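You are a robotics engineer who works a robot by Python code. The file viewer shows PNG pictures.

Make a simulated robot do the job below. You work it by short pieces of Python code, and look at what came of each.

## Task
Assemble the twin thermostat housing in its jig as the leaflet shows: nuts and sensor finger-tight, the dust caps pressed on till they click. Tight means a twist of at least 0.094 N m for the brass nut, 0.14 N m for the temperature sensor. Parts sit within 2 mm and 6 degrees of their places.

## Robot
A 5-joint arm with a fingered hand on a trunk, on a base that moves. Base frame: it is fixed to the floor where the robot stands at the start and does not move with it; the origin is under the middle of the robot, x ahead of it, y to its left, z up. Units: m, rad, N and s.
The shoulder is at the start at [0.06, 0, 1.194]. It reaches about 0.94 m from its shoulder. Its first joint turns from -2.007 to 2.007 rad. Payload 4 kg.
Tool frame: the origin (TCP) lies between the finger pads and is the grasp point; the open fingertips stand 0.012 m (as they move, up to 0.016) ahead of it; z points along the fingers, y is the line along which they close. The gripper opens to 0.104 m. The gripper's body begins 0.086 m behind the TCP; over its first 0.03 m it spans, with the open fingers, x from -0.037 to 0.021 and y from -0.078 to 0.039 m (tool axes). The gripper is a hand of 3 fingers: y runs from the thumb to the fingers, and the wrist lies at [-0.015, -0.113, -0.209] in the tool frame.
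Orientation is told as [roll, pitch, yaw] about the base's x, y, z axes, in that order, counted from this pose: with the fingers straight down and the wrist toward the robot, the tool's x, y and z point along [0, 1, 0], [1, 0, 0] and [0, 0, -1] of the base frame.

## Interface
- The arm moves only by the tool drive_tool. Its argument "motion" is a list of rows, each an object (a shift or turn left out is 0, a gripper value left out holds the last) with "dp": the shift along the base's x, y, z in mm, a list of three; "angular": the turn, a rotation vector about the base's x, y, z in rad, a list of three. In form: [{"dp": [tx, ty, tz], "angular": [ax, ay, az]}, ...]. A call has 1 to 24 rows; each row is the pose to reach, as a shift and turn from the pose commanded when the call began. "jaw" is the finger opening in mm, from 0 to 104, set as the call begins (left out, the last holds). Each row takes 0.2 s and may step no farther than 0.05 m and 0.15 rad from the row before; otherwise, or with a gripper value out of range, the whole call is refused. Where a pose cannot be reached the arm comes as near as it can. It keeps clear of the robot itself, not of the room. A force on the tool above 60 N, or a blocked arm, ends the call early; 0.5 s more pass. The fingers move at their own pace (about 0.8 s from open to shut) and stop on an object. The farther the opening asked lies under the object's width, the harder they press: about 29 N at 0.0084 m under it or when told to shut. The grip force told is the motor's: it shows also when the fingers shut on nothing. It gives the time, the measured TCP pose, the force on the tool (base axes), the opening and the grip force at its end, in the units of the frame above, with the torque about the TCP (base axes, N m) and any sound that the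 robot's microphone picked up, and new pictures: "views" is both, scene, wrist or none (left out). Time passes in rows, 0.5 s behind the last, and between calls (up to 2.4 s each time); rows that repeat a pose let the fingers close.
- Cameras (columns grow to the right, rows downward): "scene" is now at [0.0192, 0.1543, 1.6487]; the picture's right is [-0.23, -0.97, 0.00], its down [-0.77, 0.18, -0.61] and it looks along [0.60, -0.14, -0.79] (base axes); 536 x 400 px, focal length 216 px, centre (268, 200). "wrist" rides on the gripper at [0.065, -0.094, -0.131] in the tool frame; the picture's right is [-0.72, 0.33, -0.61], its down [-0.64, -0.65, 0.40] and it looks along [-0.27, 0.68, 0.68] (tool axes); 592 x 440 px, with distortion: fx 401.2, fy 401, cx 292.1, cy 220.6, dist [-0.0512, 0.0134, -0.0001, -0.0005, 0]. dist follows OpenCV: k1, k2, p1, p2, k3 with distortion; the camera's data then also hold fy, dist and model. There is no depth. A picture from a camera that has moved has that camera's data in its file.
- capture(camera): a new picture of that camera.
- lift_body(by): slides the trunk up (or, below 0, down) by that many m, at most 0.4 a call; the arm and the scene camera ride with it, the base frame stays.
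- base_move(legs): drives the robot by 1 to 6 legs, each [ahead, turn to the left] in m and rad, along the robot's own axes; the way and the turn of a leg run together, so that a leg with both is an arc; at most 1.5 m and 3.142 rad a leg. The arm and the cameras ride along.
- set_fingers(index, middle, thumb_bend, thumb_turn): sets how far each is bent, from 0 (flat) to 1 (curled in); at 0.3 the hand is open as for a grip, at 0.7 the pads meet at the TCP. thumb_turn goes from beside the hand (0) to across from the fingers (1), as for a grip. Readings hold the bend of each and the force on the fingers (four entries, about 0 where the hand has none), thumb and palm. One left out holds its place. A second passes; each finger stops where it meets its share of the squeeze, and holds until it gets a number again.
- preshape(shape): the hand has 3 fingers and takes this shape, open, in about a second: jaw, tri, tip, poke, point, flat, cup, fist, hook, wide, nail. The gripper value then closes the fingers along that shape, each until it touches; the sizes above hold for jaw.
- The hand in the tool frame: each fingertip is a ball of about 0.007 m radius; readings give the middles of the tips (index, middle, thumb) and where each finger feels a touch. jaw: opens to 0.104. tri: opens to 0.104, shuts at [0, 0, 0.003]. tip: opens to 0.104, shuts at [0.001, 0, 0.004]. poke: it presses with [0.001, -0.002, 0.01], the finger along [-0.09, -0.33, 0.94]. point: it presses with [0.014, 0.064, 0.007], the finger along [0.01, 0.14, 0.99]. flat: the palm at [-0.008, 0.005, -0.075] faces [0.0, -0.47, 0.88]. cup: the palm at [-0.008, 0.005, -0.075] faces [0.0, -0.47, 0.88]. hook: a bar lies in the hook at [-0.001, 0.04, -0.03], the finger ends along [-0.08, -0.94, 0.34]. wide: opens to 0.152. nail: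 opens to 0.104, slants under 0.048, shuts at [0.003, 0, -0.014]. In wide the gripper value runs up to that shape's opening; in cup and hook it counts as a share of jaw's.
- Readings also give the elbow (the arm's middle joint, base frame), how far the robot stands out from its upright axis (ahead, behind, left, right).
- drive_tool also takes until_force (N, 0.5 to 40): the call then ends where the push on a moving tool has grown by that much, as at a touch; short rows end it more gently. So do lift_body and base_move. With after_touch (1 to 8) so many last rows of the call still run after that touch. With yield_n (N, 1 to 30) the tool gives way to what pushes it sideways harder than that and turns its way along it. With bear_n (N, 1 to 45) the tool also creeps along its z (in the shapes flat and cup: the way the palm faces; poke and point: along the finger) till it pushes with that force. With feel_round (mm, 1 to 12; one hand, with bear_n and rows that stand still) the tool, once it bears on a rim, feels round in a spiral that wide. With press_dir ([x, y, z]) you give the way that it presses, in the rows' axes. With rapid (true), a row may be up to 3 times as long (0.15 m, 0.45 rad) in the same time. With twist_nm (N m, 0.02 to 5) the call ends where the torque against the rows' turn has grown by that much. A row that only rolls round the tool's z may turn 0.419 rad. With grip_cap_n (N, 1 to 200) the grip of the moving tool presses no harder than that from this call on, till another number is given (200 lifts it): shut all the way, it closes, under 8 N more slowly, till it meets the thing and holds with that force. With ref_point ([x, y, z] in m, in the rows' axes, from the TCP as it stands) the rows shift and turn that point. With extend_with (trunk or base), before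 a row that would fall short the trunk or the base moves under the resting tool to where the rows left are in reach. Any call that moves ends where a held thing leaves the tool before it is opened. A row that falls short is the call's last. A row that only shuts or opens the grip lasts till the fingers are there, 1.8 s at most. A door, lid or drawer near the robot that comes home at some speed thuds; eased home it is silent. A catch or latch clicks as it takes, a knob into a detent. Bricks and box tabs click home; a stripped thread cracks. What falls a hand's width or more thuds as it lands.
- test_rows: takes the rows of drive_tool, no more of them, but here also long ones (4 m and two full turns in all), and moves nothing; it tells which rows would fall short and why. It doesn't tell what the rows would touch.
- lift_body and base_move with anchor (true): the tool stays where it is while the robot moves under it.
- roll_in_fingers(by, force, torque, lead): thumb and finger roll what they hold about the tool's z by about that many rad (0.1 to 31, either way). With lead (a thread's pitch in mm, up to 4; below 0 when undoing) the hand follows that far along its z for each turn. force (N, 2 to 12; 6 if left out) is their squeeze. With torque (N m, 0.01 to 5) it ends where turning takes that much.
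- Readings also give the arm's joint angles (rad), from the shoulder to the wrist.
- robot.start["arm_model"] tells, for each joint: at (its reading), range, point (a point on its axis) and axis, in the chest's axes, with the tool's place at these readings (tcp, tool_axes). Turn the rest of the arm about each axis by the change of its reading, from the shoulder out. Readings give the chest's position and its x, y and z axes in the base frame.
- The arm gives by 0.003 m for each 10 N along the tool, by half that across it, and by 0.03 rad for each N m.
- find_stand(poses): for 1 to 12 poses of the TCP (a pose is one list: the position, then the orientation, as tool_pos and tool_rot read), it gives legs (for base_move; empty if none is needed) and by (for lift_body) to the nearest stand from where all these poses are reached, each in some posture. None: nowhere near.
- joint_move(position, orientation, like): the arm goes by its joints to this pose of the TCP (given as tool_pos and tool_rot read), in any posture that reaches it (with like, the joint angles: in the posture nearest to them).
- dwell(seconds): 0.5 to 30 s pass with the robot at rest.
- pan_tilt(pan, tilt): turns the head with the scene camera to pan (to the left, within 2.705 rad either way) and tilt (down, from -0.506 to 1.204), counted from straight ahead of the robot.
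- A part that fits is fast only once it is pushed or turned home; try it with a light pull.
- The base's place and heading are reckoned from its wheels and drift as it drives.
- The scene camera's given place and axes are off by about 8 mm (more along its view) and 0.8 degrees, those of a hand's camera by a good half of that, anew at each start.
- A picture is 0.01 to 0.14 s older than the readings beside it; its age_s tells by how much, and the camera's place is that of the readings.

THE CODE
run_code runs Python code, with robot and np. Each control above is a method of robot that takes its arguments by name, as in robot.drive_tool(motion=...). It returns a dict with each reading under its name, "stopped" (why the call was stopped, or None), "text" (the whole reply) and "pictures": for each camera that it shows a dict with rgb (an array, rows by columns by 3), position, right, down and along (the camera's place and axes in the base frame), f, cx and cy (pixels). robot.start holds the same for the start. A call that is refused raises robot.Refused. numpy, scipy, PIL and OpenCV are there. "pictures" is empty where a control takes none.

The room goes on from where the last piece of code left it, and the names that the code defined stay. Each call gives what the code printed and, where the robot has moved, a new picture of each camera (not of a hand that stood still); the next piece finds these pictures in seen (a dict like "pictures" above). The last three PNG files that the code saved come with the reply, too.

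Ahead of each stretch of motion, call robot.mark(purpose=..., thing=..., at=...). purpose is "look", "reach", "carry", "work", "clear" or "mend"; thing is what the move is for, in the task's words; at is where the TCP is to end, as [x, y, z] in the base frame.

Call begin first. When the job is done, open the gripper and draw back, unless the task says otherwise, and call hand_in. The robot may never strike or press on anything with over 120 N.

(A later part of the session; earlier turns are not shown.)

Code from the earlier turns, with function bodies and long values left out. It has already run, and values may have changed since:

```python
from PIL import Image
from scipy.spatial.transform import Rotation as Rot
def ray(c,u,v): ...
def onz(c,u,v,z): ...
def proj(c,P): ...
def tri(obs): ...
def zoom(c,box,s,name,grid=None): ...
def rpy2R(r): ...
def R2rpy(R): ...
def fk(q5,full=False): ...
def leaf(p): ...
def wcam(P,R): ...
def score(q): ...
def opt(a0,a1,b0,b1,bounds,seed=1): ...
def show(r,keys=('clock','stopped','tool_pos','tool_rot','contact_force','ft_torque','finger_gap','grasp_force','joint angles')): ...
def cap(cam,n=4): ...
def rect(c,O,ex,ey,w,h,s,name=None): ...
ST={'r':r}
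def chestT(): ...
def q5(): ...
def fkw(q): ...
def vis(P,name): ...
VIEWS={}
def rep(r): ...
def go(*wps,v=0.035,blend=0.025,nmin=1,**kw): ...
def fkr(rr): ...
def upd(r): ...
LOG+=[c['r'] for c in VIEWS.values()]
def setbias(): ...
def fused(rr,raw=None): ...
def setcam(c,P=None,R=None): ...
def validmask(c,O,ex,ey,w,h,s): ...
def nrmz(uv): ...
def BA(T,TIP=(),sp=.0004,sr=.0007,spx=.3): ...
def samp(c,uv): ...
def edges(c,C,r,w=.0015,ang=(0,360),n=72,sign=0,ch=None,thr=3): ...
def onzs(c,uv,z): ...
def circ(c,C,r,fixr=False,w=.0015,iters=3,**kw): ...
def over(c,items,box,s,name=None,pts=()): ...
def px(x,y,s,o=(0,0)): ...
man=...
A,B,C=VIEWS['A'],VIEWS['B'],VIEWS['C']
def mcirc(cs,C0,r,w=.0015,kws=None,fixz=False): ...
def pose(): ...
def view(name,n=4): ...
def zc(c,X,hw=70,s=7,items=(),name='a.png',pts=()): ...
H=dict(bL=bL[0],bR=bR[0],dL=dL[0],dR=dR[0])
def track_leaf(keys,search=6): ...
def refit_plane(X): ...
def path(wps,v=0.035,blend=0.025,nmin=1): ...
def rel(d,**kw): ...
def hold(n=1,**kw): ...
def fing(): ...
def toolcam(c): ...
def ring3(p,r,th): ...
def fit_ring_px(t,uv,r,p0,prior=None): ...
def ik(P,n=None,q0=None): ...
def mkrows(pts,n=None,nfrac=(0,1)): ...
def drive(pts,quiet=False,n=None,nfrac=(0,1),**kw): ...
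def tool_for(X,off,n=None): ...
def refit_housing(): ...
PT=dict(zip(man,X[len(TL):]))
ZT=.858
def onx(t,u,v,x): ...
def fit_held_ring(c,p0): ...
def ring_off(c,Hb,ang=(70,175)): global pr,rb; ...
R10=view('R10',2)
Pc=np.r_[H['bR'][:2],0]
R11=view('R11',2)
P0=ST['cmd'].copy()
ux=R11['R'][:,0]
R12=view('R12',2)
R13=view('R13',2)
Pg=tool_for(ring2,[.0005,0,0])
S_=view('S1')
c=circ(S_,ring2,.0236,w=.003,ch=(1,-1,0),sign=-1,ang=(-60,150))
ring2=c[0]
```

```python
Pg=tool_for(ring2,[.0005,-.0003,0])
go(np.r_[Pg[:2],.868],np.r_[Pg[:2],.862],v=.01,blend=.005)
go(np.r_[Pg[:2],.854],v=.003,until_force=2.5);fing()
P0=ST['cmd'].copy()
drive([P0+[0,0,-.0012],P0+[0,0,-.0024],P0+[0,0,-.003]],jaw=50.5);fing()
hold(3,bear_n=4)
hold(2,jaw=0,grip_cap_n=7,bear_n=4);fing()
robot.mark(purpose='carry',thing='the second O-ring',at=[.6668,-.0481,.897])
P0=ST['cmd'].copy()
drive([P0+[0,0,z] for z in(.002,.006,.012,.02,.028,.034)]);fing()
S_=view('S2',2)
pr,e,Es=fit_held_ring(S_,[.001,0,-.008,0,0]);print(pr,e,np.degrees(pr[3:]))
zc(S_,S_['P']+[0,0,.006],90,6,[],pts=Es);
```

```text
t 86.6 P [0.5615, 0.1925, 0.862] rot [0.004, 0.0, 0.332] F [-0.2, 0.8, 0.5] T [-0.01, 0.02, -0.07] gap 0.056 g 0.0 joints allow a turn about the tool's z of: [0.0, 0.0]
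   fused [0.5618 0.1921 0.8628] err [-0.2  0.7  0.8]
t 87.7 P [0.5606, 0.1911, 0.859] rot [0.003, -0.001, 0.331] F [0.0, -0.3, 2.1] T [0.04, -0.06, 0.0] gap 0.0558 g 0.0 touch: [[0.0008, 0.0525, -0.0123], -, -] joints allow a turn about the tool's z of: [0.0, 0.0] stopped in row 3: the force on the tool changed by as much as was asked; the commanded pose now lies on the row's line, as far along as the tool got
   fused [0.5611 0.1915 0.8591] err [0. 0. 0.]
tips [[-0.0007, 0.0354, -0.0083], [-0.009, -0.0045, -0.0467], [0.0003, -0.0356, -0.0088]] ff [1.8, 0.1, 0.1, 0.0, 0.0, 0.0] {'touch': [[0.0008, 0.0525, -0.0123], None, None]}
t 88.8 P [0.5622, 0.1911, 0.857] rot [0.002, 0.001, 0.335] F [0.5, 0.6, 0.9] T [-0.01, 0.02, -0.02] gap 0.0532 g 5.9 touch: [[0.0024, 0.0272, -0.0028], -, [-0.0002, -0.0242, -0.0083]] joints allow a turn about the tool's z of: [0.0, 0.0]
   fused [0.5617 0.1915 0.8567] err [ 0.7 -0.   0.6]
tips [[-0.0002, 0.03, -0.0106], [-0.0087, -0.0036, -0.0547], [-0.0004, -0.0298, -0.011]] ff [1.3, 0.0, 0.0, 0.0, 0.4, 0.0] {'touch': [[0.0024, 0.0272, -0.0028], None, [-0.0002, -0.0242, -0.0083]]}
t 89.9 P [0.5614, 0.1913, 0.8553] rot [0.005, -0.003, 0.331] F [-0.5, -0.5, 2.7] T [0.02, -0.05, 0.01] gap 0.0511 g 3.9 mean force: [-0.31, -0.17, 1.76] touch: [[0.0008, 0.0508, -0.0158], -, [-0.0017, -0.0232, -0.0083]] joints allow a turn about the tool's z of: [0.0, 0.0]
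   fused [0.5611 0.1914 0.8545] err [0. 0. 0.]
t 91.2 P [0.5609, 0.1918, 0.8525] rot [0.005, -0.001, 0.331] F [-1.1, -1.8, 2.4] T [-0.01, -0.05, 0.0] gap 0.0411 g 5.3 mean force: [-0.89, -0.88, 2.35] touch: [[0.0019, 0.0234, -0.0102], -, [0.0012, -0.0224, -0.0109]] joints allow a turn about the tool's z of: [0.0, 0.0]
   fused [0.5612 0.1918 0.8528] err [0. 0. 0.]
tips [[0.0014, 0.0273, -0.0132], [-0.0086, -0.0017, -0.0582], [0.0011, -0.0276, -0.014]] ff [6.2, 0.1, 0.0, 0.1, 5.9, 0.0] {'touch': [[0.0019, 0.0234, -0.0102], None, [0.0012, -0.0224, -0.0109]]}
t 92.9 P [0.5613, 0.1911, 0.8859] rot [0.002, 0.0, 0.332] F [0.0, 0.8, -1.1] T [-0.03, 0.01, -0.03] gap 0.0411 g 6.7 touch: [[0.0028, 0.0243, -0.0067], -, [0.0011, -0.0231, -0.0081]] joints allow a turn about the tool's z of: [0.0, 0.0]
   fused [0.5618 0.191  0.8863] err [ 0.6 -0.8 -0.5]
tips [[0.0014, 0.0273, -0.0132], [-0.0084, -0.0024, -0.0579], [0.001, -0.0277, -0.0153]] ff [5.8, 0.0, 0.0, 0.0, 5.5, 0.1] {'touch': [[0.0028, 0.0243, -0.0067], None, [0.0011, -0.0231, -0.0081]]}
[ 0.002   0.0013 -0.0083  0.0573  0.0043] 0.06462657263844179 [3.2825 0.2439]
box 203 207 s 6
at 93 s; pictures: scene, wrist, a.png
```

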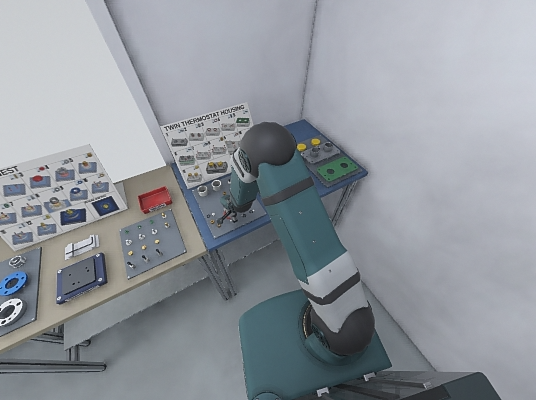

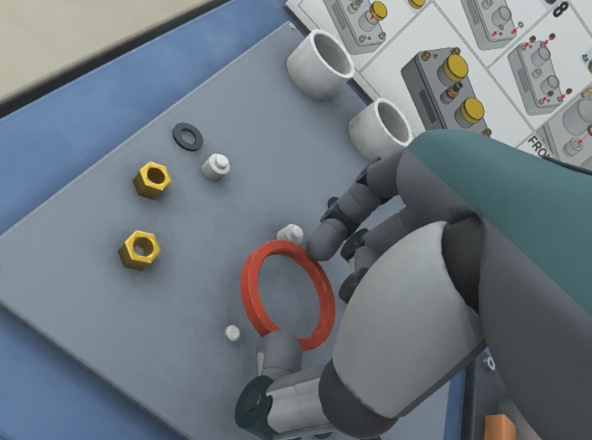

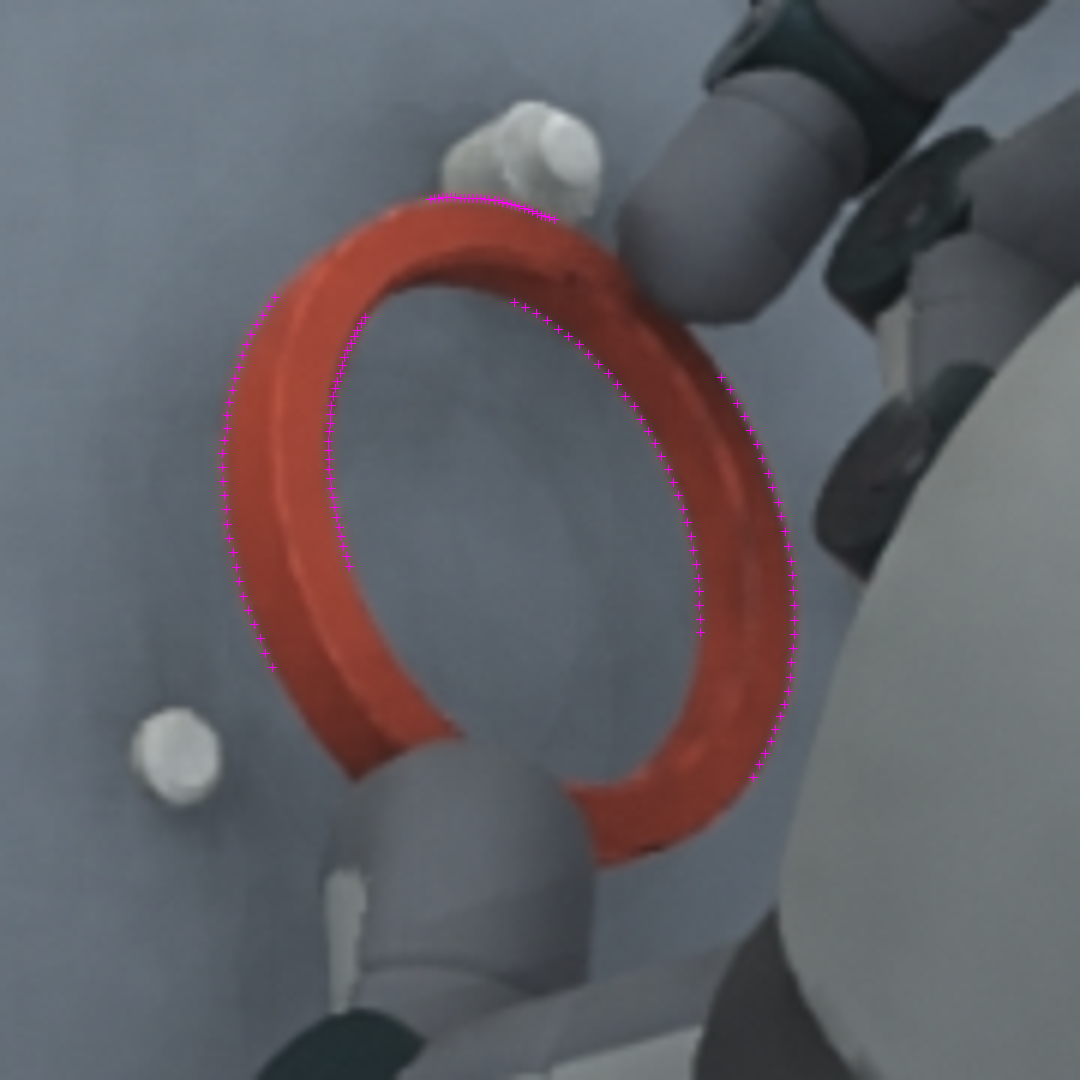

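```python
nr=Rot.from_rotvec([pr[3],pr[4],0]).apply([0,0,1]);rb=pr[:3]+nr*.005
Pt=tool_for(H['bL']+[0,0,.0025],rb,nr);print(Pt)
go([ST['cmd'][0]+.005,ST['cmd'][1]-.01,.945],[Pt[0],Pt[1]+.003,.945],Pt+[0,0,.022],blend=.04,v=.03,n=nr)
go(Pt,v=.008,until_force=2.5)
R8=view('S3');fing()
d,b=ring_off(R8,H['bL'],(60,170));print(R8['R']@Rot.from_rotvec([pr[3],pr[4],0]).apply([0,0,1]))
zc(R8,H['bL'],70,8,[(b[0],.024),(R8['P']+R8['R']@rb,.0236,(255,255,0))],pts=b[3][::3]);
```

```text
[ 0.6659 -0.0501  0.8992]
t 95.9 P [0.6671, -0.0489, 0.9211] rot [0.0, -0.057, -0.107] F [-0.8, -0.5, -0.2] T [0.0, -0.02, -0.01] gap 0.0408 g 7.1 touch: [[0.0018, 0.0232, -0.0068], -, [0.0012, -0.0226, -0.0093]] joints allow a turn about the tool's z of: [0.0, 0.0]
   fused [ 0.6666 -0.0494  0.9208] err [ 0.8  0.6 -0.3]
t 97.4 P [0.6656, -0.0487, 0.8991] rot [0.0, -0.057, -0.107] F [0.6, -0.3, 0.4] T [-0.02, 0.02, 0.02] gap 0.0408 g 6.8 touch: [[0.0022, 0.024, -0.0071], -, [0.0014, -0.0231, -0.0083]] joints allow a turn about the tool's z of: [0.0, 0.0]
   fused [ 0.6657 -0.0494  0.8988] err [-0.2  0.6 -0.3]
tips [[0.0014, 0.0273, -0.0132], [-0.0084, -0.0024, -0.0579], [0.001, -0.0277, -0.0153]] ff [5.8, 0.1, 0.1, 0.0, 5.4, 0.0] {'touch': [[0.0022, 0.024, -0.0071], None, [0.0014, -0.0231, -0.0083]]}
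ring [ 0.6666 -0.0477  0.9025] bore [ 0.6669 -0.0479  0.9   ] 0.03563372771227952 71 d [ 0.3213 -0.2053 -2.4195]
[ 0.006 -0.    -1.   ]
box 213 227 s 8
at 97 s; pictures: scene, wrist, a.png
```

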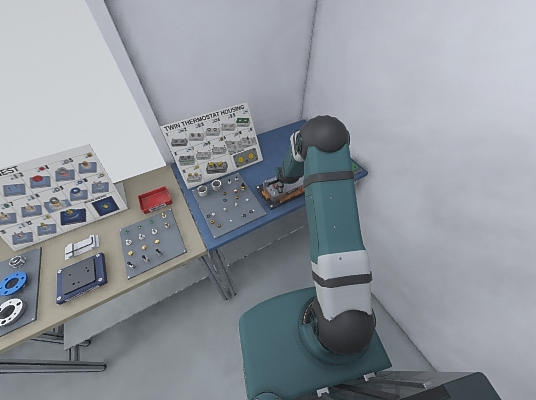

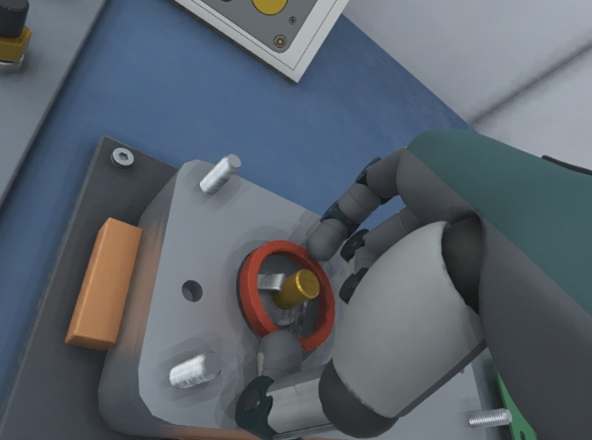

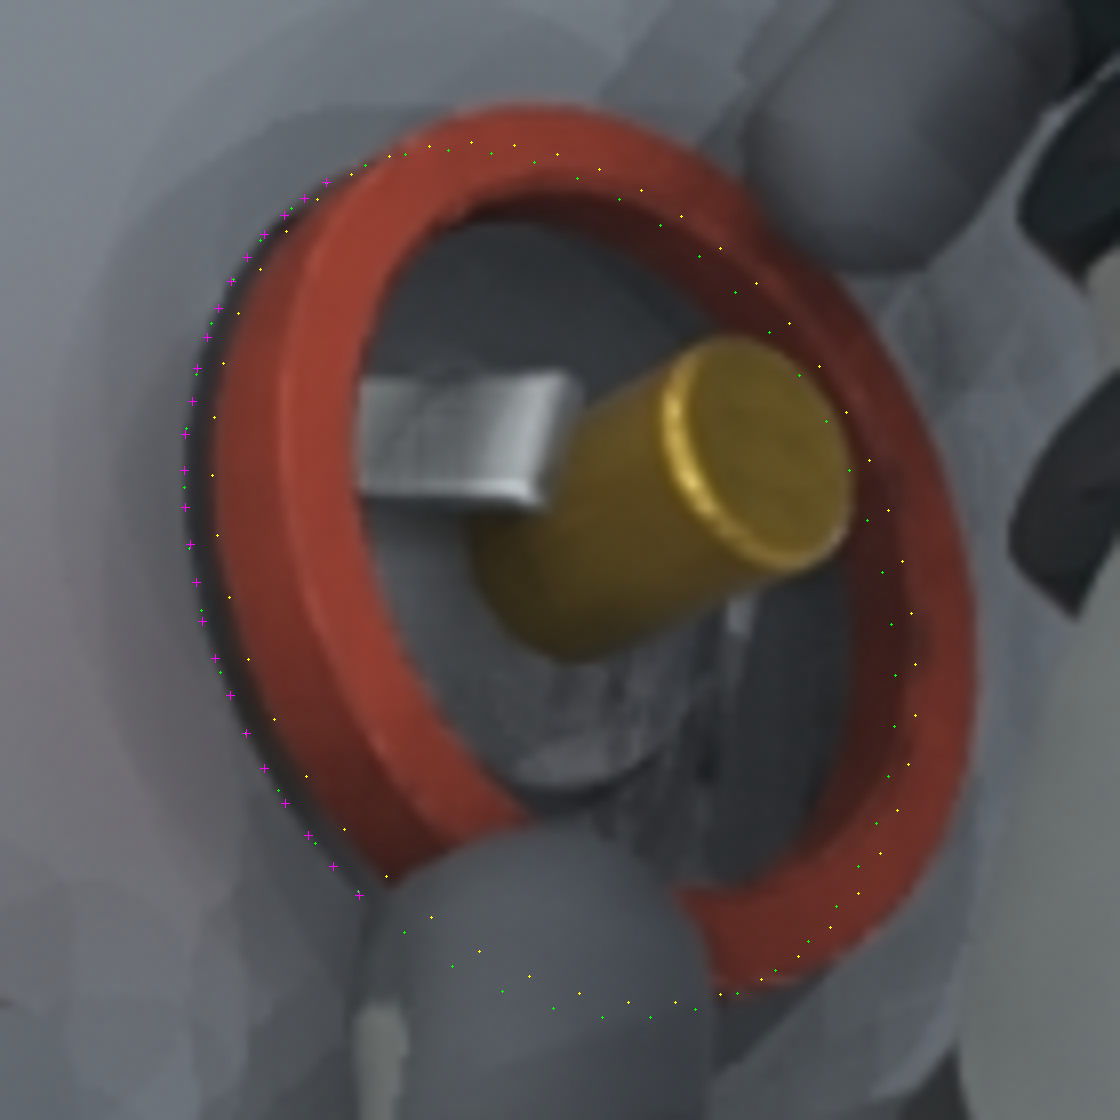

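```python
P0=ST['cmd']+[d[0],d[1],0]
drive([P0+[0,0,-z] for z in(.001,.0025,.004,.005)],until_force=2);fing()
R9=view('S4');d,b=ring_off(R9,H['bL'],(60,170));print(R9['R']@Rot.from_rotvec([pr[3],pr[4],0]).apply([0,0,1]))
zc(R9,H['bL'],70,8,[(H['bL'],.024),(R9['P']+R9['R']@rb,.0236,(255,255,0))]);
```

```text
t 99.1 P [0.6661, -0.0493, 0.8949] rot [0.0, -0.057, -0.107] F [0.3, -0.8, 1.0] T [-0.02, 0.0, 0.02] gap 0.0408 g 6.8 touch: [[0.0012, 0.0248, -0.0073], -, [0.0008, -0.0232, -0.0091]] joints allow a turn about the tool's z of: [0.0, 0.0] stopped in row 4: the force on the tool changed by as much as was asked; the commanded pose now lies on the row's line, as far along as the tool got
   fused [ 0.6664 -0.0504  0.8952] err [0. 0. 0.]
tips [[0.0014, 0.0273, -0.0132], [-0.0084, -0.0024, -0.0579], [0.001, -0.0277, -0.0153]] ff [6.0, 0.0, 0.1, 0.0, 6.5, 0.1] {'touch': [[0.0012, 0.0248, -0.0073], None, [0.0008, -0.0232, -0.0091]]}
ring [ 0.6678 -0.0488  0.8983] bore [ 0.6672 -0.048   0.9   ] 0.04961600191065452 71 d [-0.5856  0.7716  1.7706]
[-0.0013 -0.0026 -1.    ]
box 217 224 s 8
at 99 s; pictures: scene, wrist, a.png
```

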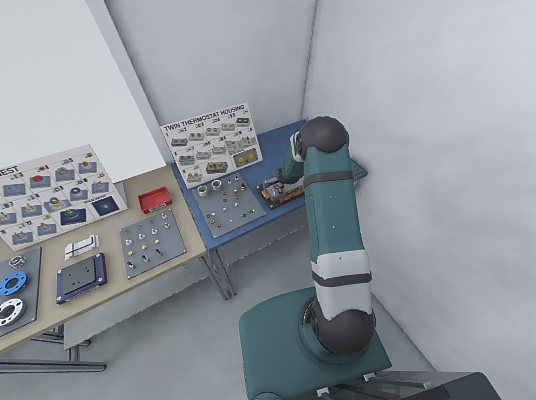

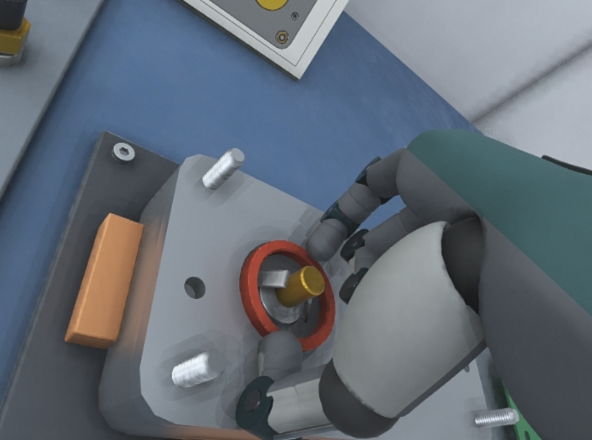

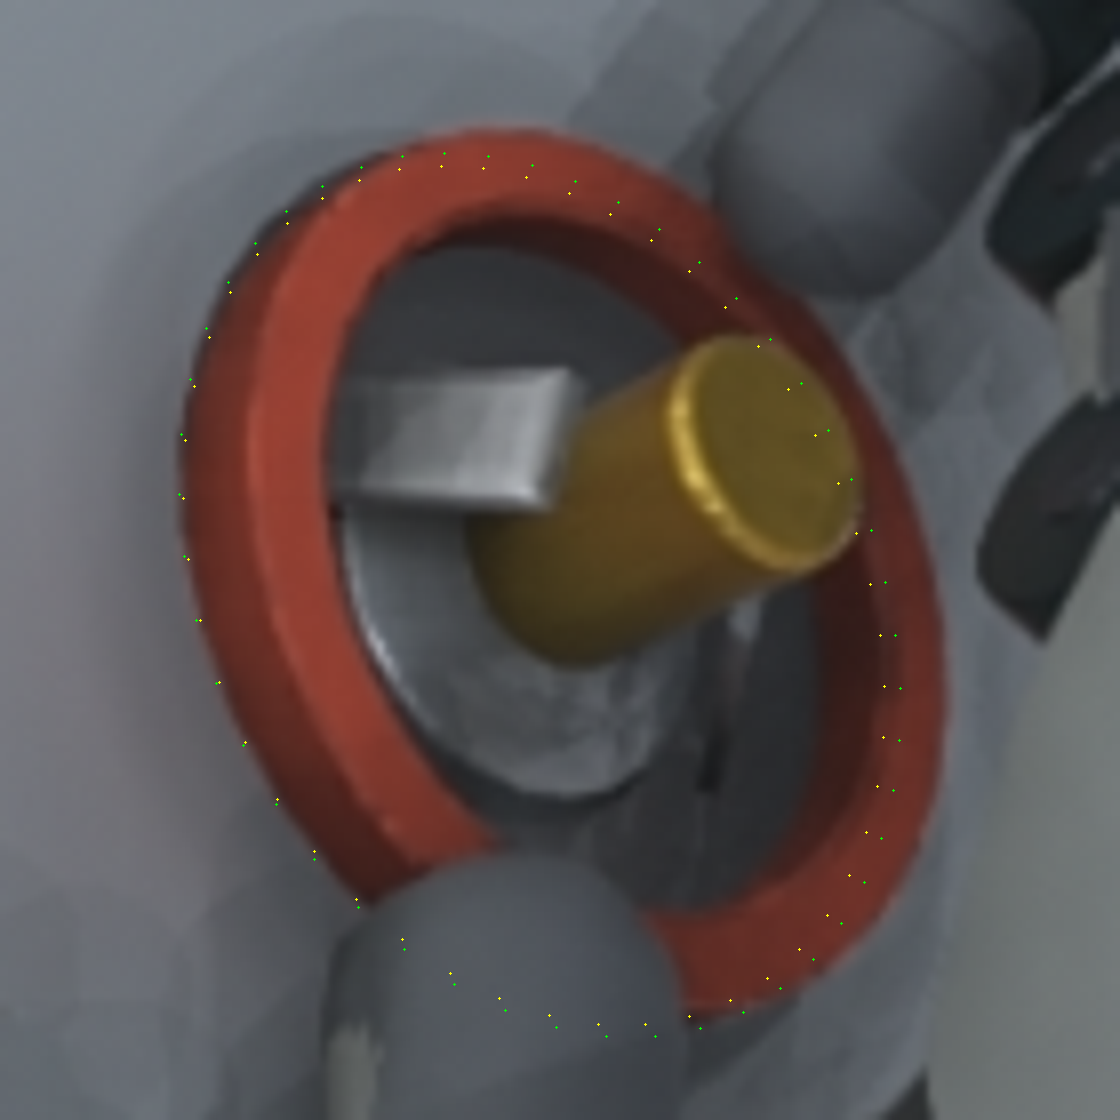

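```python
P0=ST['cmd'].copy()
drive([P0+[.0007,0,0],P0+[.0007,0,-.001],P0+[.0007,0,-.002]],until_force=3);fing()
R9=view('S5',2)
robot.mark(purpose='clear',thing='the second O-ring',at=(ST['cmd']+[0,0,.05]).tolist())
P0=ST['cmd'].copy()
drive([P0+[0,0,.0005],P0+[0,0,.002],P0+[0,0,.003]],jaw=53);fing()
R10=view('S6',2)
a=zc(R9,H['bL'],70,5,[(H['bL'],.024)],None);b=zc(R10,H['bL'],70,5,[(H['bL'],.024)],None);Image.fromarray(np.hstack([a,b])).save('a.png')
```

```text
t 100.5 P [0.6666, -0.05, 0.8951] rot [0.001, -0.054, -0.108] F [0.3, -1.0, 1.5] T [-0.01, 0.05, -0.01] gap 0.0408 g 6.7 touch: [[0.0016, 0.0235, -0.0074], -, [-0.0002, -0.0248, -0.0085]] joints allow a turn about the tool's z of: [0.0, 0.0] stopped in row 3: the force on the tool changed by as much as was asked; the commanded pose now lies on the row's line, as far along as the tool got
   fused [ 0.667  -0.05    0.8949] err [0. 0. 0.]
tips [[0.0014, 0.0273, -0.0132], [-0.0084, -0.0024, -0.0579], [0.001, -0.0277, -0.0153]] ff [6.1, 0.0, 0.0, 0.0, 7.2, 0.0] {'touch': [[0.0016, 0.0235, -0.0074], None, [-0.0002, -0.0248, -0.0085]]}
t 102.2 P [0.6679, -0.0502, 0.9002] rot [0.0, -0.053, -0.106] F [3.4, -0.3, 8.0] T [0.02, 0.27, 0.03] gap 0.0533 g 0.1 touch: [-, -, [-0.0037, -0.0317, -0.0006]] joints allow a turn about the tool's z of: [0.0, 0.0]
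   fused [ 0.6681 -0.051   0.9005] err [ 1.1 -0.9  2.6]
tips [[-0.0003, 0.0339, -0.0101], [-0.009, -0.0037, -0.0472], [-0.0005, -0.0359, -0.0097]] ff [0.1, 0.0, 0.0, 0.0, 8.0, 0.0] {'touch': [None, None, [-0.0037, -0.0317, -0.0006]]}
box 218 225 s 5
box 207 231 s 5
at 102 s; pictures: scene, wrist, a.png
```

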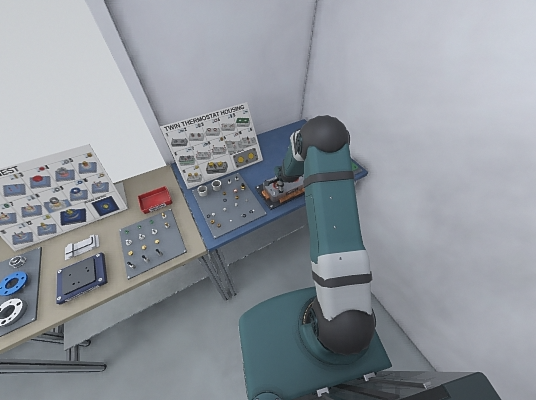

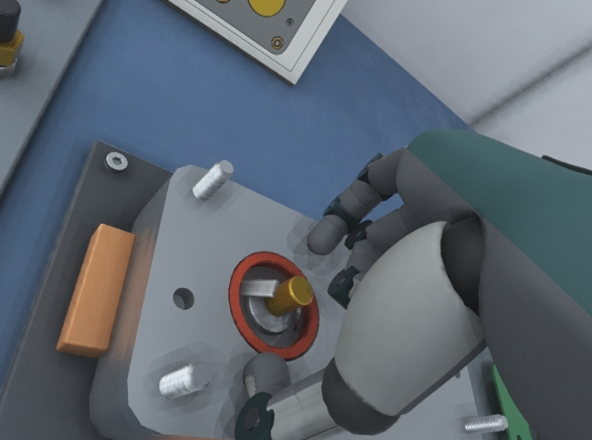

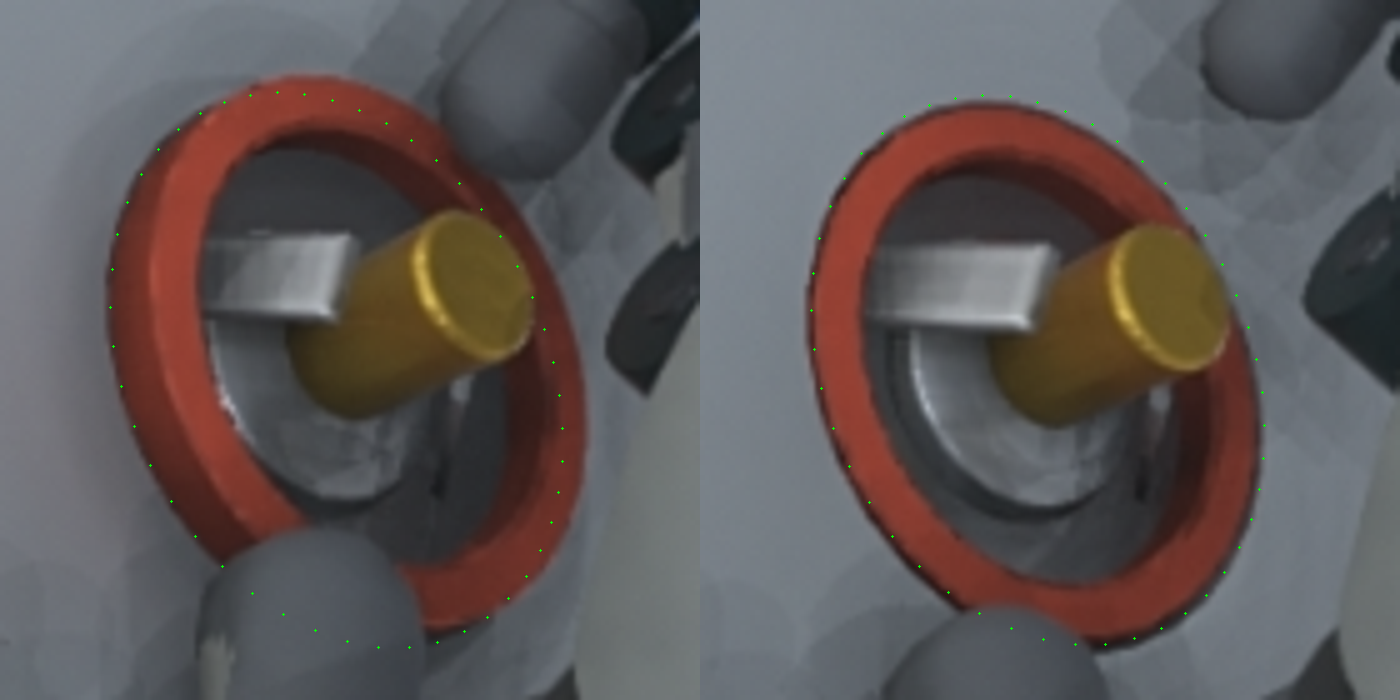

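```python
go(ST['cmd']+[0,0,.03],[.68,-.02,.955],n=[0,0,1],nfrac=(.3,1),v=.03)
S7=view('S7',2);zc(S7,H['bL'],100,5,[(H['bL'],.024)],'b.png')
dow1=PT['dow1'].copy();dow2=tri([(B,*px(447,207,3)),(VIEWS['M'],321,419)])[0];print(dow1,dow2)
robot.mark(purpose='reach',thing='the first dowel',at=[dow1[0],dow1[1],.878])
r=upd(robot.preshape(shape='tip'))
go([.755,.13,.945],dow1+[-.004,-.008,.04],jaw=22,blend=.05);fing()
M=view('T1')
zc(M,dow1,80,7,[(dow1,.004),(dow2,.004)],pts=proj(M,M['P']+np.array(ST['r']['fingertips'])@M['R'].T));
```

```text
t 103.7 P [0.6812, -0.0198, 0.9548] rot [0.005, -0.003, -0.063] F [0.1, -0.3, 0.5] T [-0.01, -0.04, 0.03] gap 0.0535 g 0.0 joints allow a turn about the tool's z of: [0.0, 0.0]
   fused [ 0.6802 -0.0199  0.955 ] err [0.2 0.1 0. ]
box 154 240 s 5
[0.7732 0.1703 0.879 ] [0.7853 0.1323 0.8782]
t 106.9 P [0.7701, 0.1624, 0.9192] rot [0.002, 0.004, 0.203] F [-0.4, 0.0, 0.5] T [0.01, 0.03, 0.05] gap 0.0198 g 0.0 joints allow a turn about the tool's z of: [0.0, 0.0]
   fused [0.7701 0.1622 0.9193] err [ 0.9 -0.1  0.3]
tips [[0.0001, 0.0178, 0.0039], [-0.0088, -0.0036, -0.0478], [-0.0004, -0.0189, 0.0028]] ff [0.0, 0.0, 0.1, 0.0, 0.1, 0.0] {}
box 148 226 s 7
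at 107 s; pictures: scene, wrist, b.png, a.png
```

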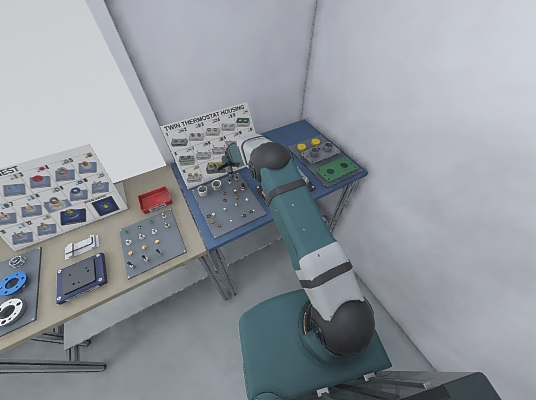

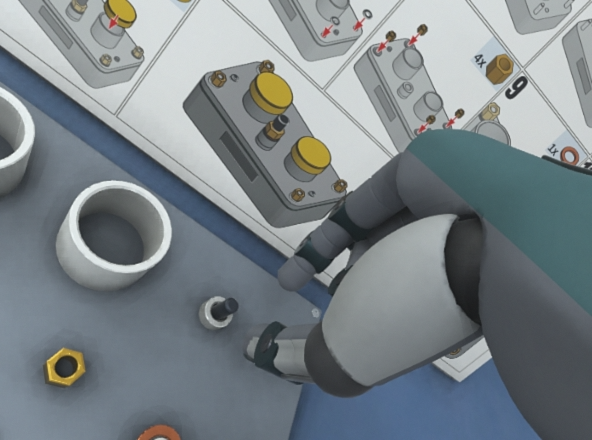

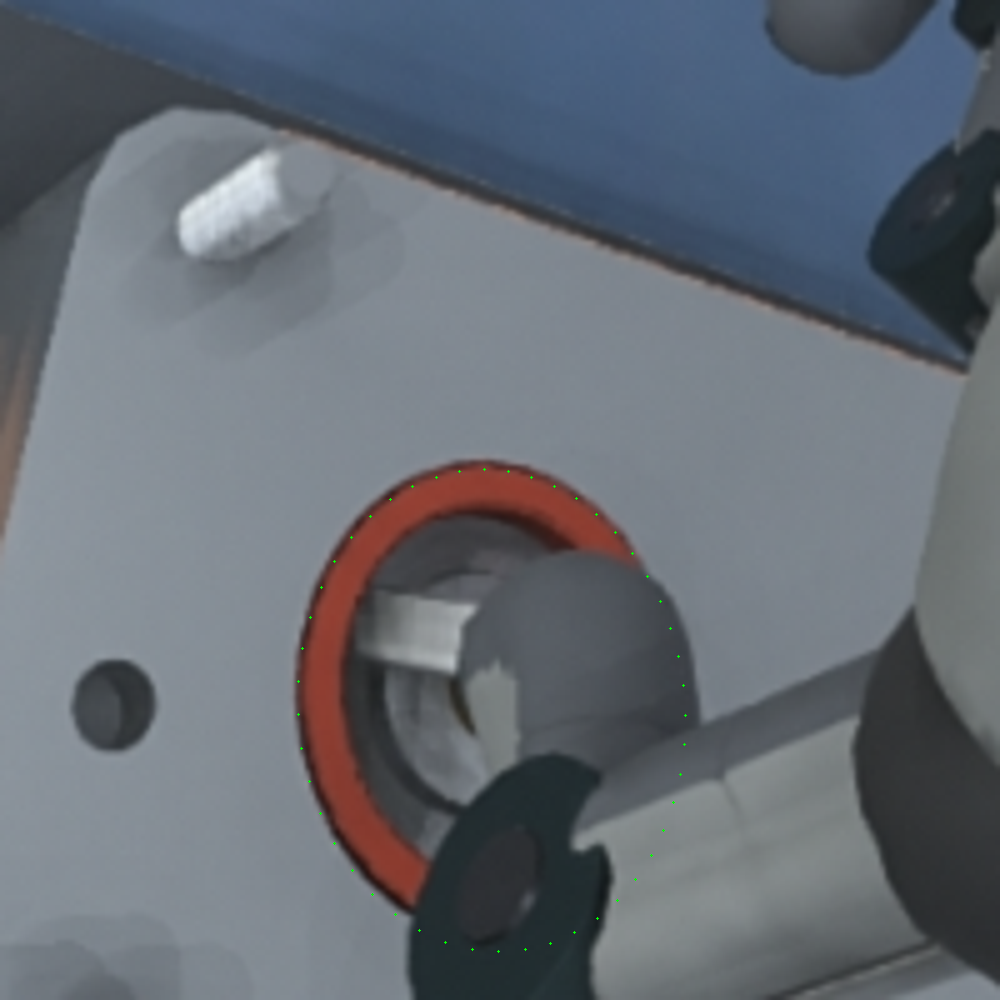

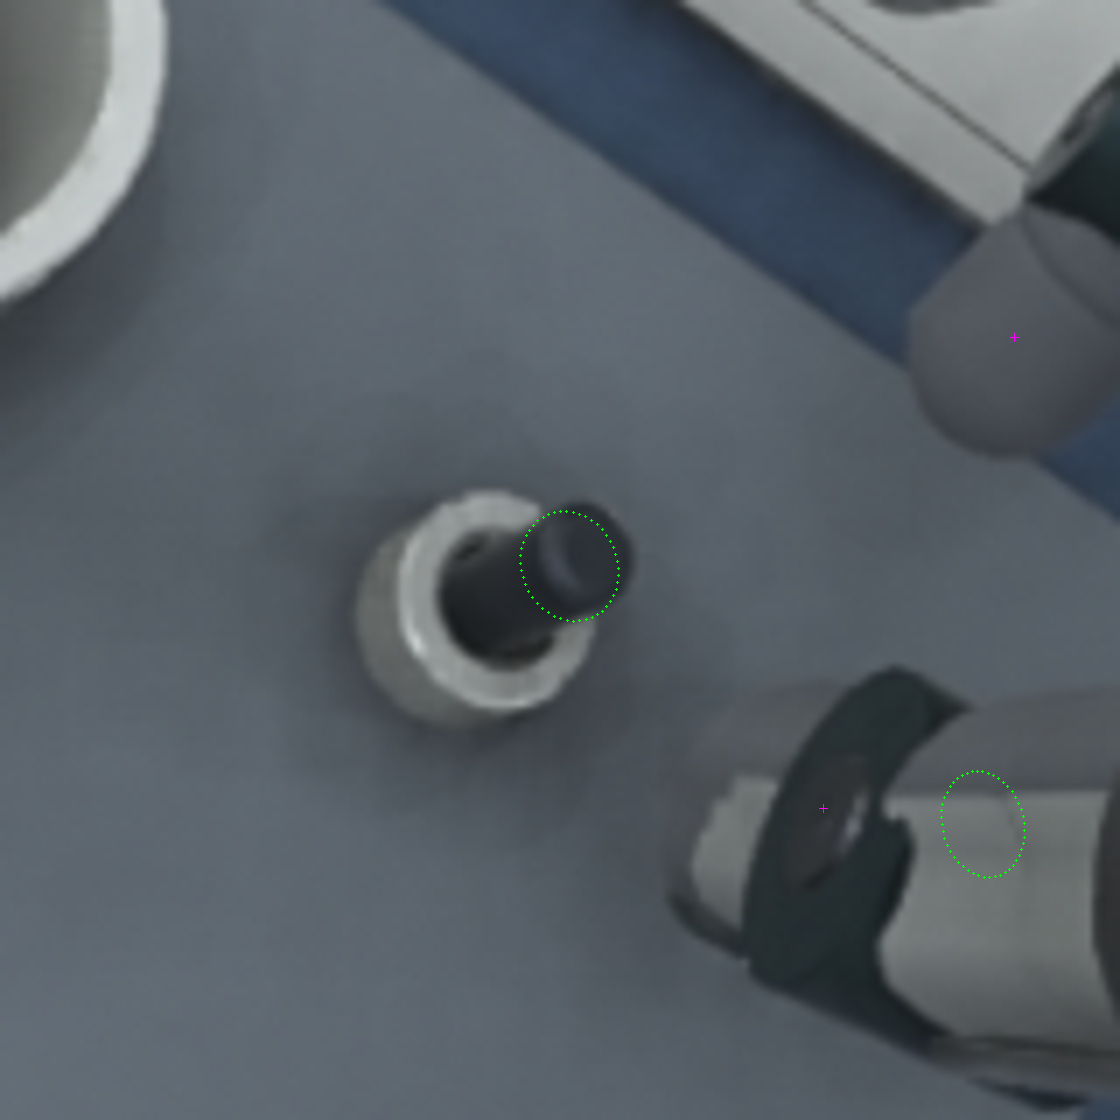

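```python
o=(148,226)
base=circ(M,onz(M,*px(452,623,7,o),ZT),.0078,ang=(110,230),w=.001,sign=0);print('base',base[:3])
def zon(c,xy,uv):
    zs=np.linspace(.85,1.0,1501);e=np.linalg.norm(proj(c,np.c_[np.tile(xy[:2],(len(zs),1)),zs])-uv,axis=1);return zs[e.argmin()],e.min()
zs=zon(M,base[0],px(497,598,7,o));print(zs);st=circ(M,np.r_[base[0][:2],zs[0]],.0078,ang=(20,270),w=.001,sign=-1);print('collar',st[:3])
zd=zon(M,st[0],px(584,556,7,o));print(zd)
dt=circ(M,np.r_[st[0][:2],zd[0]],.004,ang=(-120,60),w=.001,sign=1);print('dowel',dt[:3])
print(tri([(B,*man['dow1']['B']),(C,*man['dow1']['C']),(M,*px(584,556,7,o))]))
# depth of the hole
S7=VIEWS['S7'];dl=circ(S7,H['dL'],.0041,sign=1);print(dl[:3])
zc(S7,H['dL'],20,20,[(dl[0],dl[1]),(dl[0]-[0,0,.008],dl[1],(255,0,0)),(dl[0]-[0,0,.012],dl[1],(255,255,0))],'b.png')
zc(M,dow1,35,16,[base[:2],st[:2],dt[:2]]);
```

```text
base (array([0.7748, 0.1701, 0.858 ]), np.float64(0.007774165409731767), 0.02849234863467904)
(np.float64(0.8658), np.float64(0.09974104676076628))
collar (array([0.7748, 0.17  , 0.8658]), np.float64(0.00828497498012741), 0.0380477282612467)
(np.float64(0.8787), np.float64(0.04139528576745846))
dowel (array([0.775 , 0.1699, 0.8787]), np.float64(0.0038918994425834437), 0.041950031695812004)
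(array([0.7744, 0.1703, 0.8783]), [0.0005, 0.0005, 0.0006])
(array([ 0.6471, -0.01  ,  0.8999]), np.float64(0.0040737238263899005), 0.02722352847655228)
box 156 362 s 20
box 193 271 s 16
at 107 s; pictures: b.png, a.png
```

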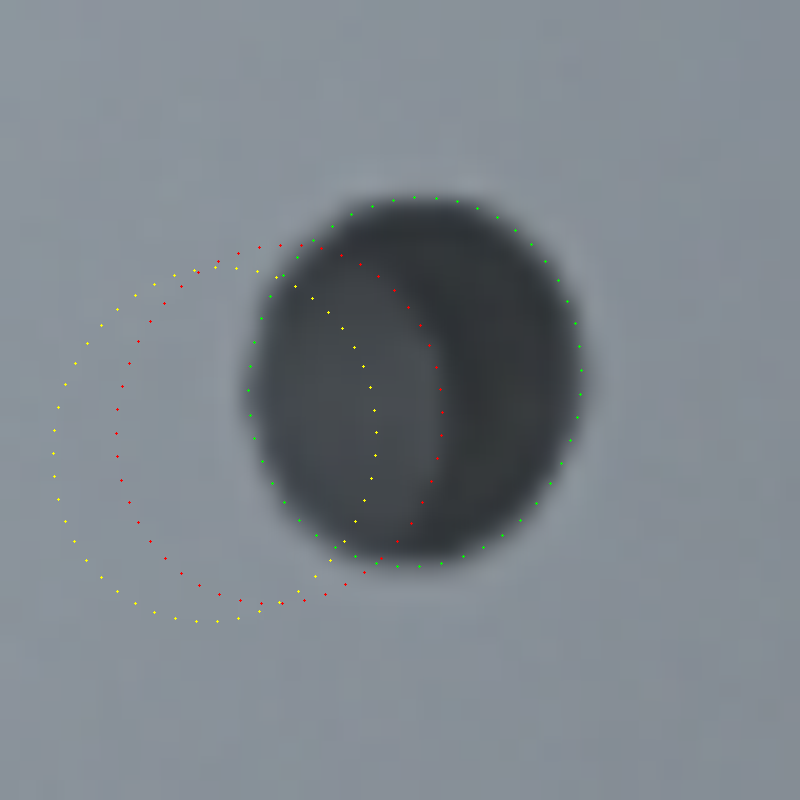

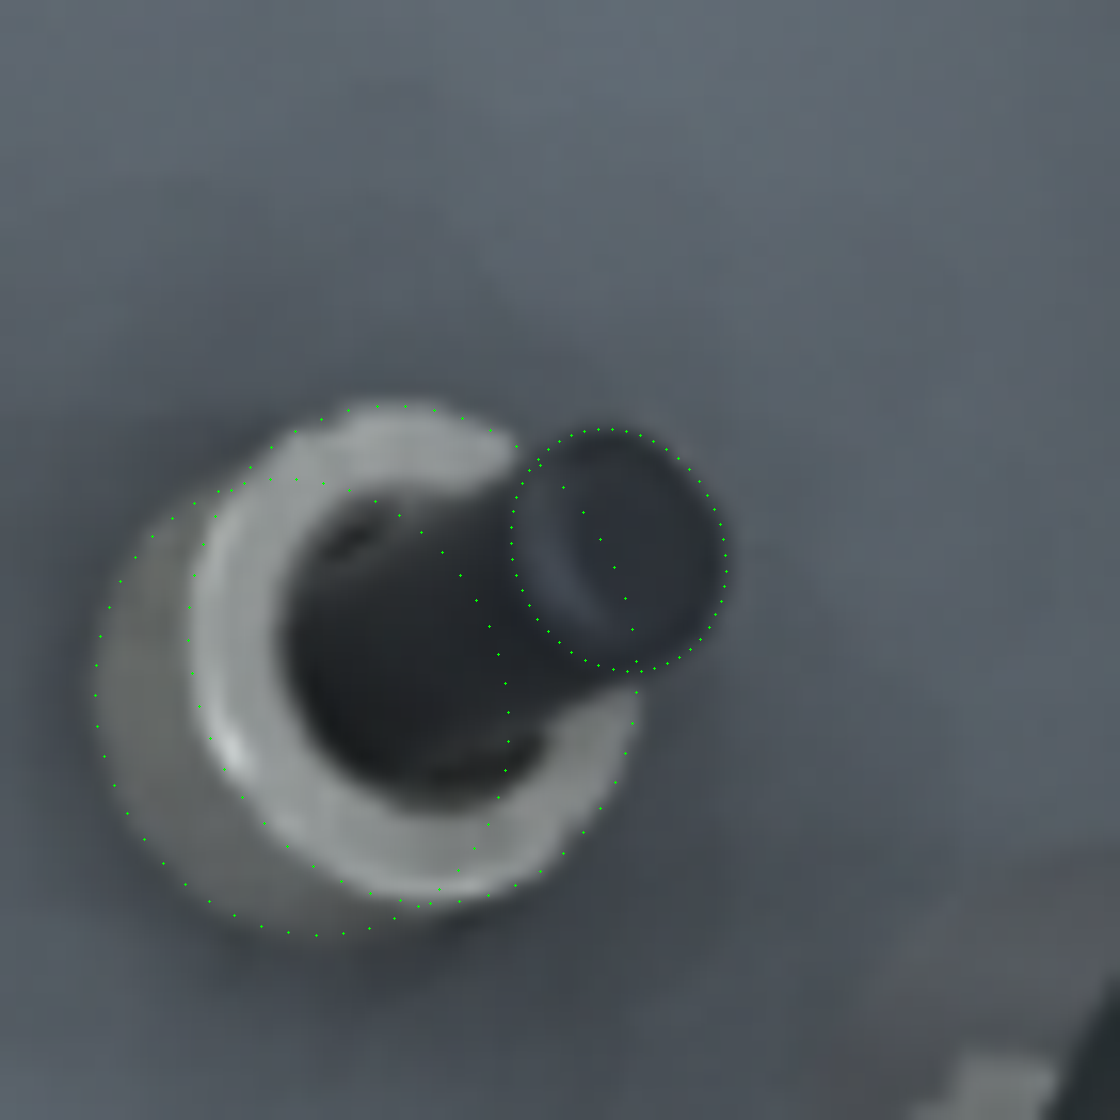

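```python
dow1=np.array([.7747,.1701,.878])
Pg=tool_for(dow1,[.0005,-.0008,0]);Pg[2]=.8773
go(Pg+[0,0,.02],Pg,v=.015,blend=.012)
N=view('T2');fing()
c=circ(N,dow1,.0039,sign=1,w=.0012,ang=(-120,60),fixr=True);print(c[:3],N['R'].T@(c[0]-N['P']))
zc(N,dow1,50,10,[c[:2]],pts=proj(N,N['P']+np.array(ST['r']['fingertips'])@N['R'].T));
```

```text
t 108.2 P [0.7756, 0.1697, 0.8743] rot [0.002, 0.0, 0.212] F [-0.4, 0.5, -0.3] T [-0.04, -0.03, 0.01] gap 0.0207 g 0.1 joints allow a turn about the tool's z of: [0.0, 0.0]
   fused [0.776  0.1691 0.8742] err [ 0.4 -0.7 -3.1]
tips [[0.0001, 0.0178, 0.0039], [-0.0088, -0.0036, -0.0478], [-0.0004, -0.0189, 0.0028]] ff [0.0, 0.0, 0.1, 0.0, 0.0, 0.0] {}
(array([0.7732, 0.1702, 0.878 ]), 0.0039, 0.17852484552589432) [ 0.0019 -0.0026 -0.0033]
box 235 249 s 10
at 108 s; pictures: scene, wrist, a.png
```

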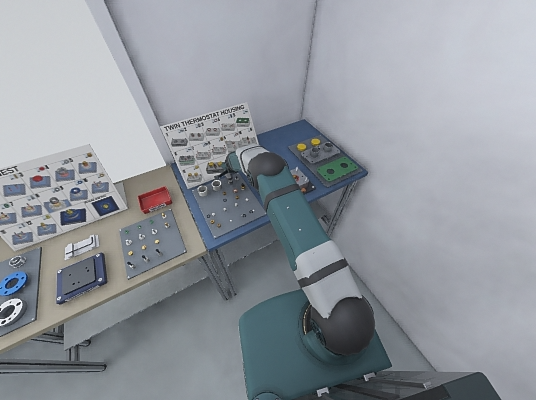

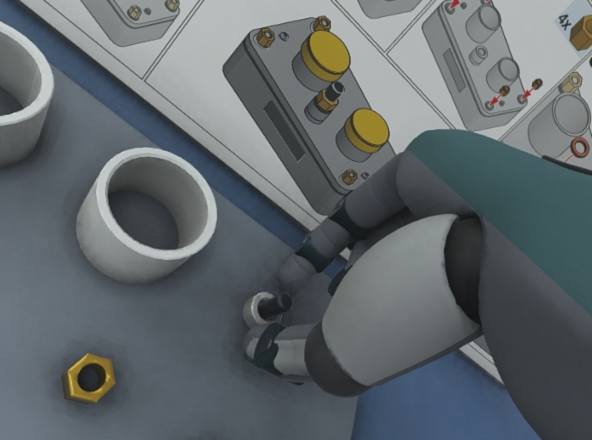

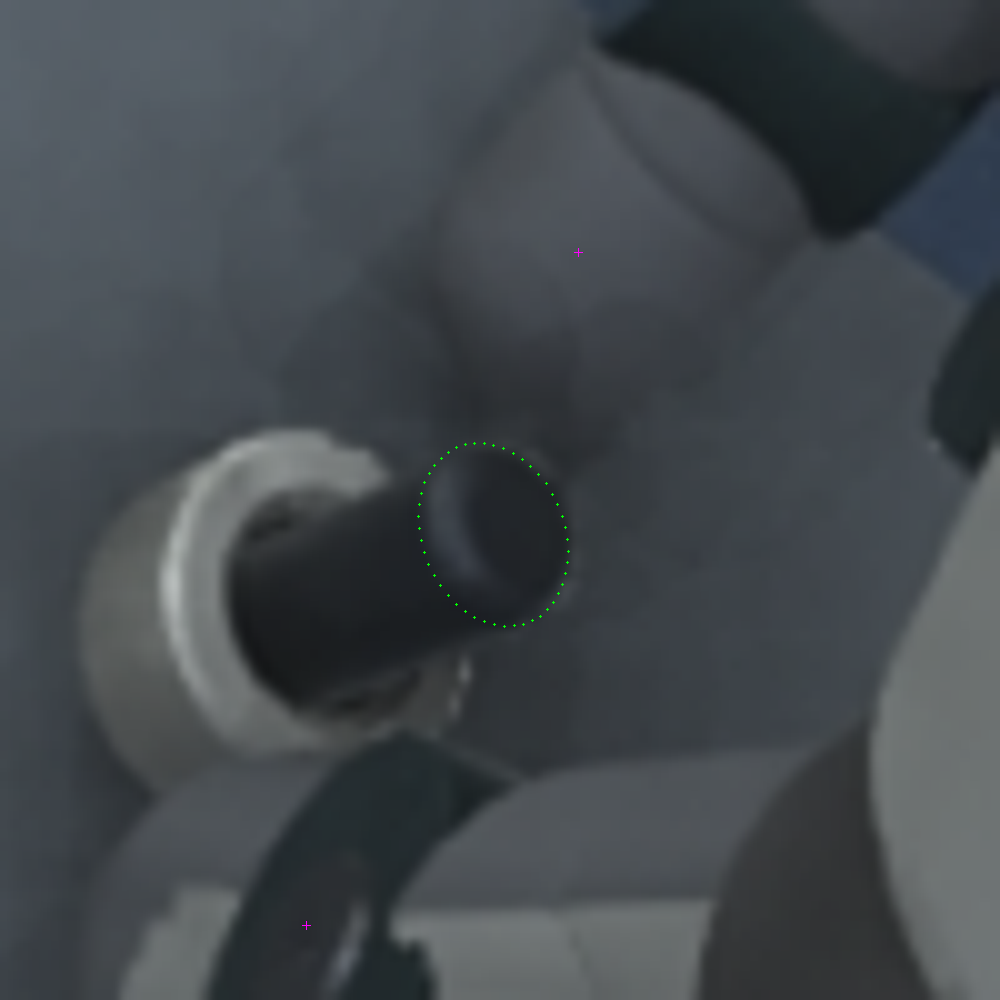

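```python
for rr in LOG[-12:]: print(rr.get('clock'),rr['tool_pos'],rr['chest position'],rr['joint angles'],rr.get('trunk travel left (down, up)'))
r=robot.test_rows(motion=[{'dp':[0,0,0]}]);print(r['text'])
print(ST['cmd'],ik(ST['cmd'])[0])
```

```text
89.9 [0.5614, 0.1913, 0.8553] [-0.0011, -0.0003, 1.1932] [-0.337, 0.852, 0.0, 1.983, 0.0, -0.34, 0.005] [-0.707, 0.283]
91.2 [0.5609, 0.1918, 0.8525] [-0.0011, -0.0002, 1.1932] [-0.337, 0.855, 0.0, 1.981, 0.0, -0.342, 0.005] [-0.707, 0.283]
92.9 [0.5613, 0.1911, 0.8859] [-0.0009, -0.0001, 1.1932] [-0.335, 0.764, 0.0, 2.012, 0.0, -0.281, 0.003] [-0.707, 0.283]
95.9 [0.6671, -0.0489, 0.9211] [-0.0008, -0.0002, 1.1932] [0.106, 0.789, 0.0, 1.806, 0.0, -0.154, 0.002] [-0.707, 0.283]
97.4 [0.6656, -0.0487, 0.8991] [-0.0008, -0.0003, 1.1932] [0.106, 0.84, 0.0, 1.794, 0.0, -0.194, 0.0] [-0.707, 0.283]
99.1 [0.6661, -0.0493, 0.8949] [-0.0009, -0.0002, 1.1932] [0.108, 0.85, 0.0, 1.787, 0.0, -0.197, 0.0] [-0.707, 0.283]
100.5 [0.6666, -0.05, 0.8951] [-0.0009, -0.0003, 1.1932] [0.106, 0.852, 0.0, 1.784, 0.0, -0.195, 0.0] [-0.707, 0.283]
102.2 [0.6679, -0.0502, 0.9002] [-0.0012, -0.0002, 1.1932] [0.108, 0.841, 0.0, 1.78, 0.0, -0.176, -0.002] [-0.707, 0.283]
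103.7 [0.6812, -0.0198, 0.9548] [-0.0009, -0.0003, 1.1932] [0.056, 0.742, 0.0, 1.73, 0.0, 0.024, 0.009] [-0.707, 0.283]
104.6 [0.6812, -0.0197, 0.9545] [-0.0008, -0.0002, 1.1932] [0.056, 0.742, 0.0, 1.73, 0.0, 0.023, 0.009] [-0.707, 0.283]
106.9 [0.7701, 0.1624, 0.9192] [-0.0009, -0.0003, 1.1932] [-0.204, 1.075, 0.0, 1.176, 0.0, 0.248, 0.005] [-0.707, 0.283]
108.2 [0.7756, 0.1697, 0.8743] [-0.0008, -0.0002, 1.1932] [-0.211, 1.189, 0.0, 1.091, 0.0, 0.216, 0.002] [-0.707, 0.283]
every row is in reach
fingertips at the last pose, as now bent (base frame): [[0.794, 0.173, 0.873], [0.774, 0.16, 0.925], [0.757, 0.166, 0.874]]
[0.7756 0.1698 0.8773] [-0.2128  1.1811  1.0972  0.2175 -0.    ]
at 108 s; pictures: scene, wrist
```

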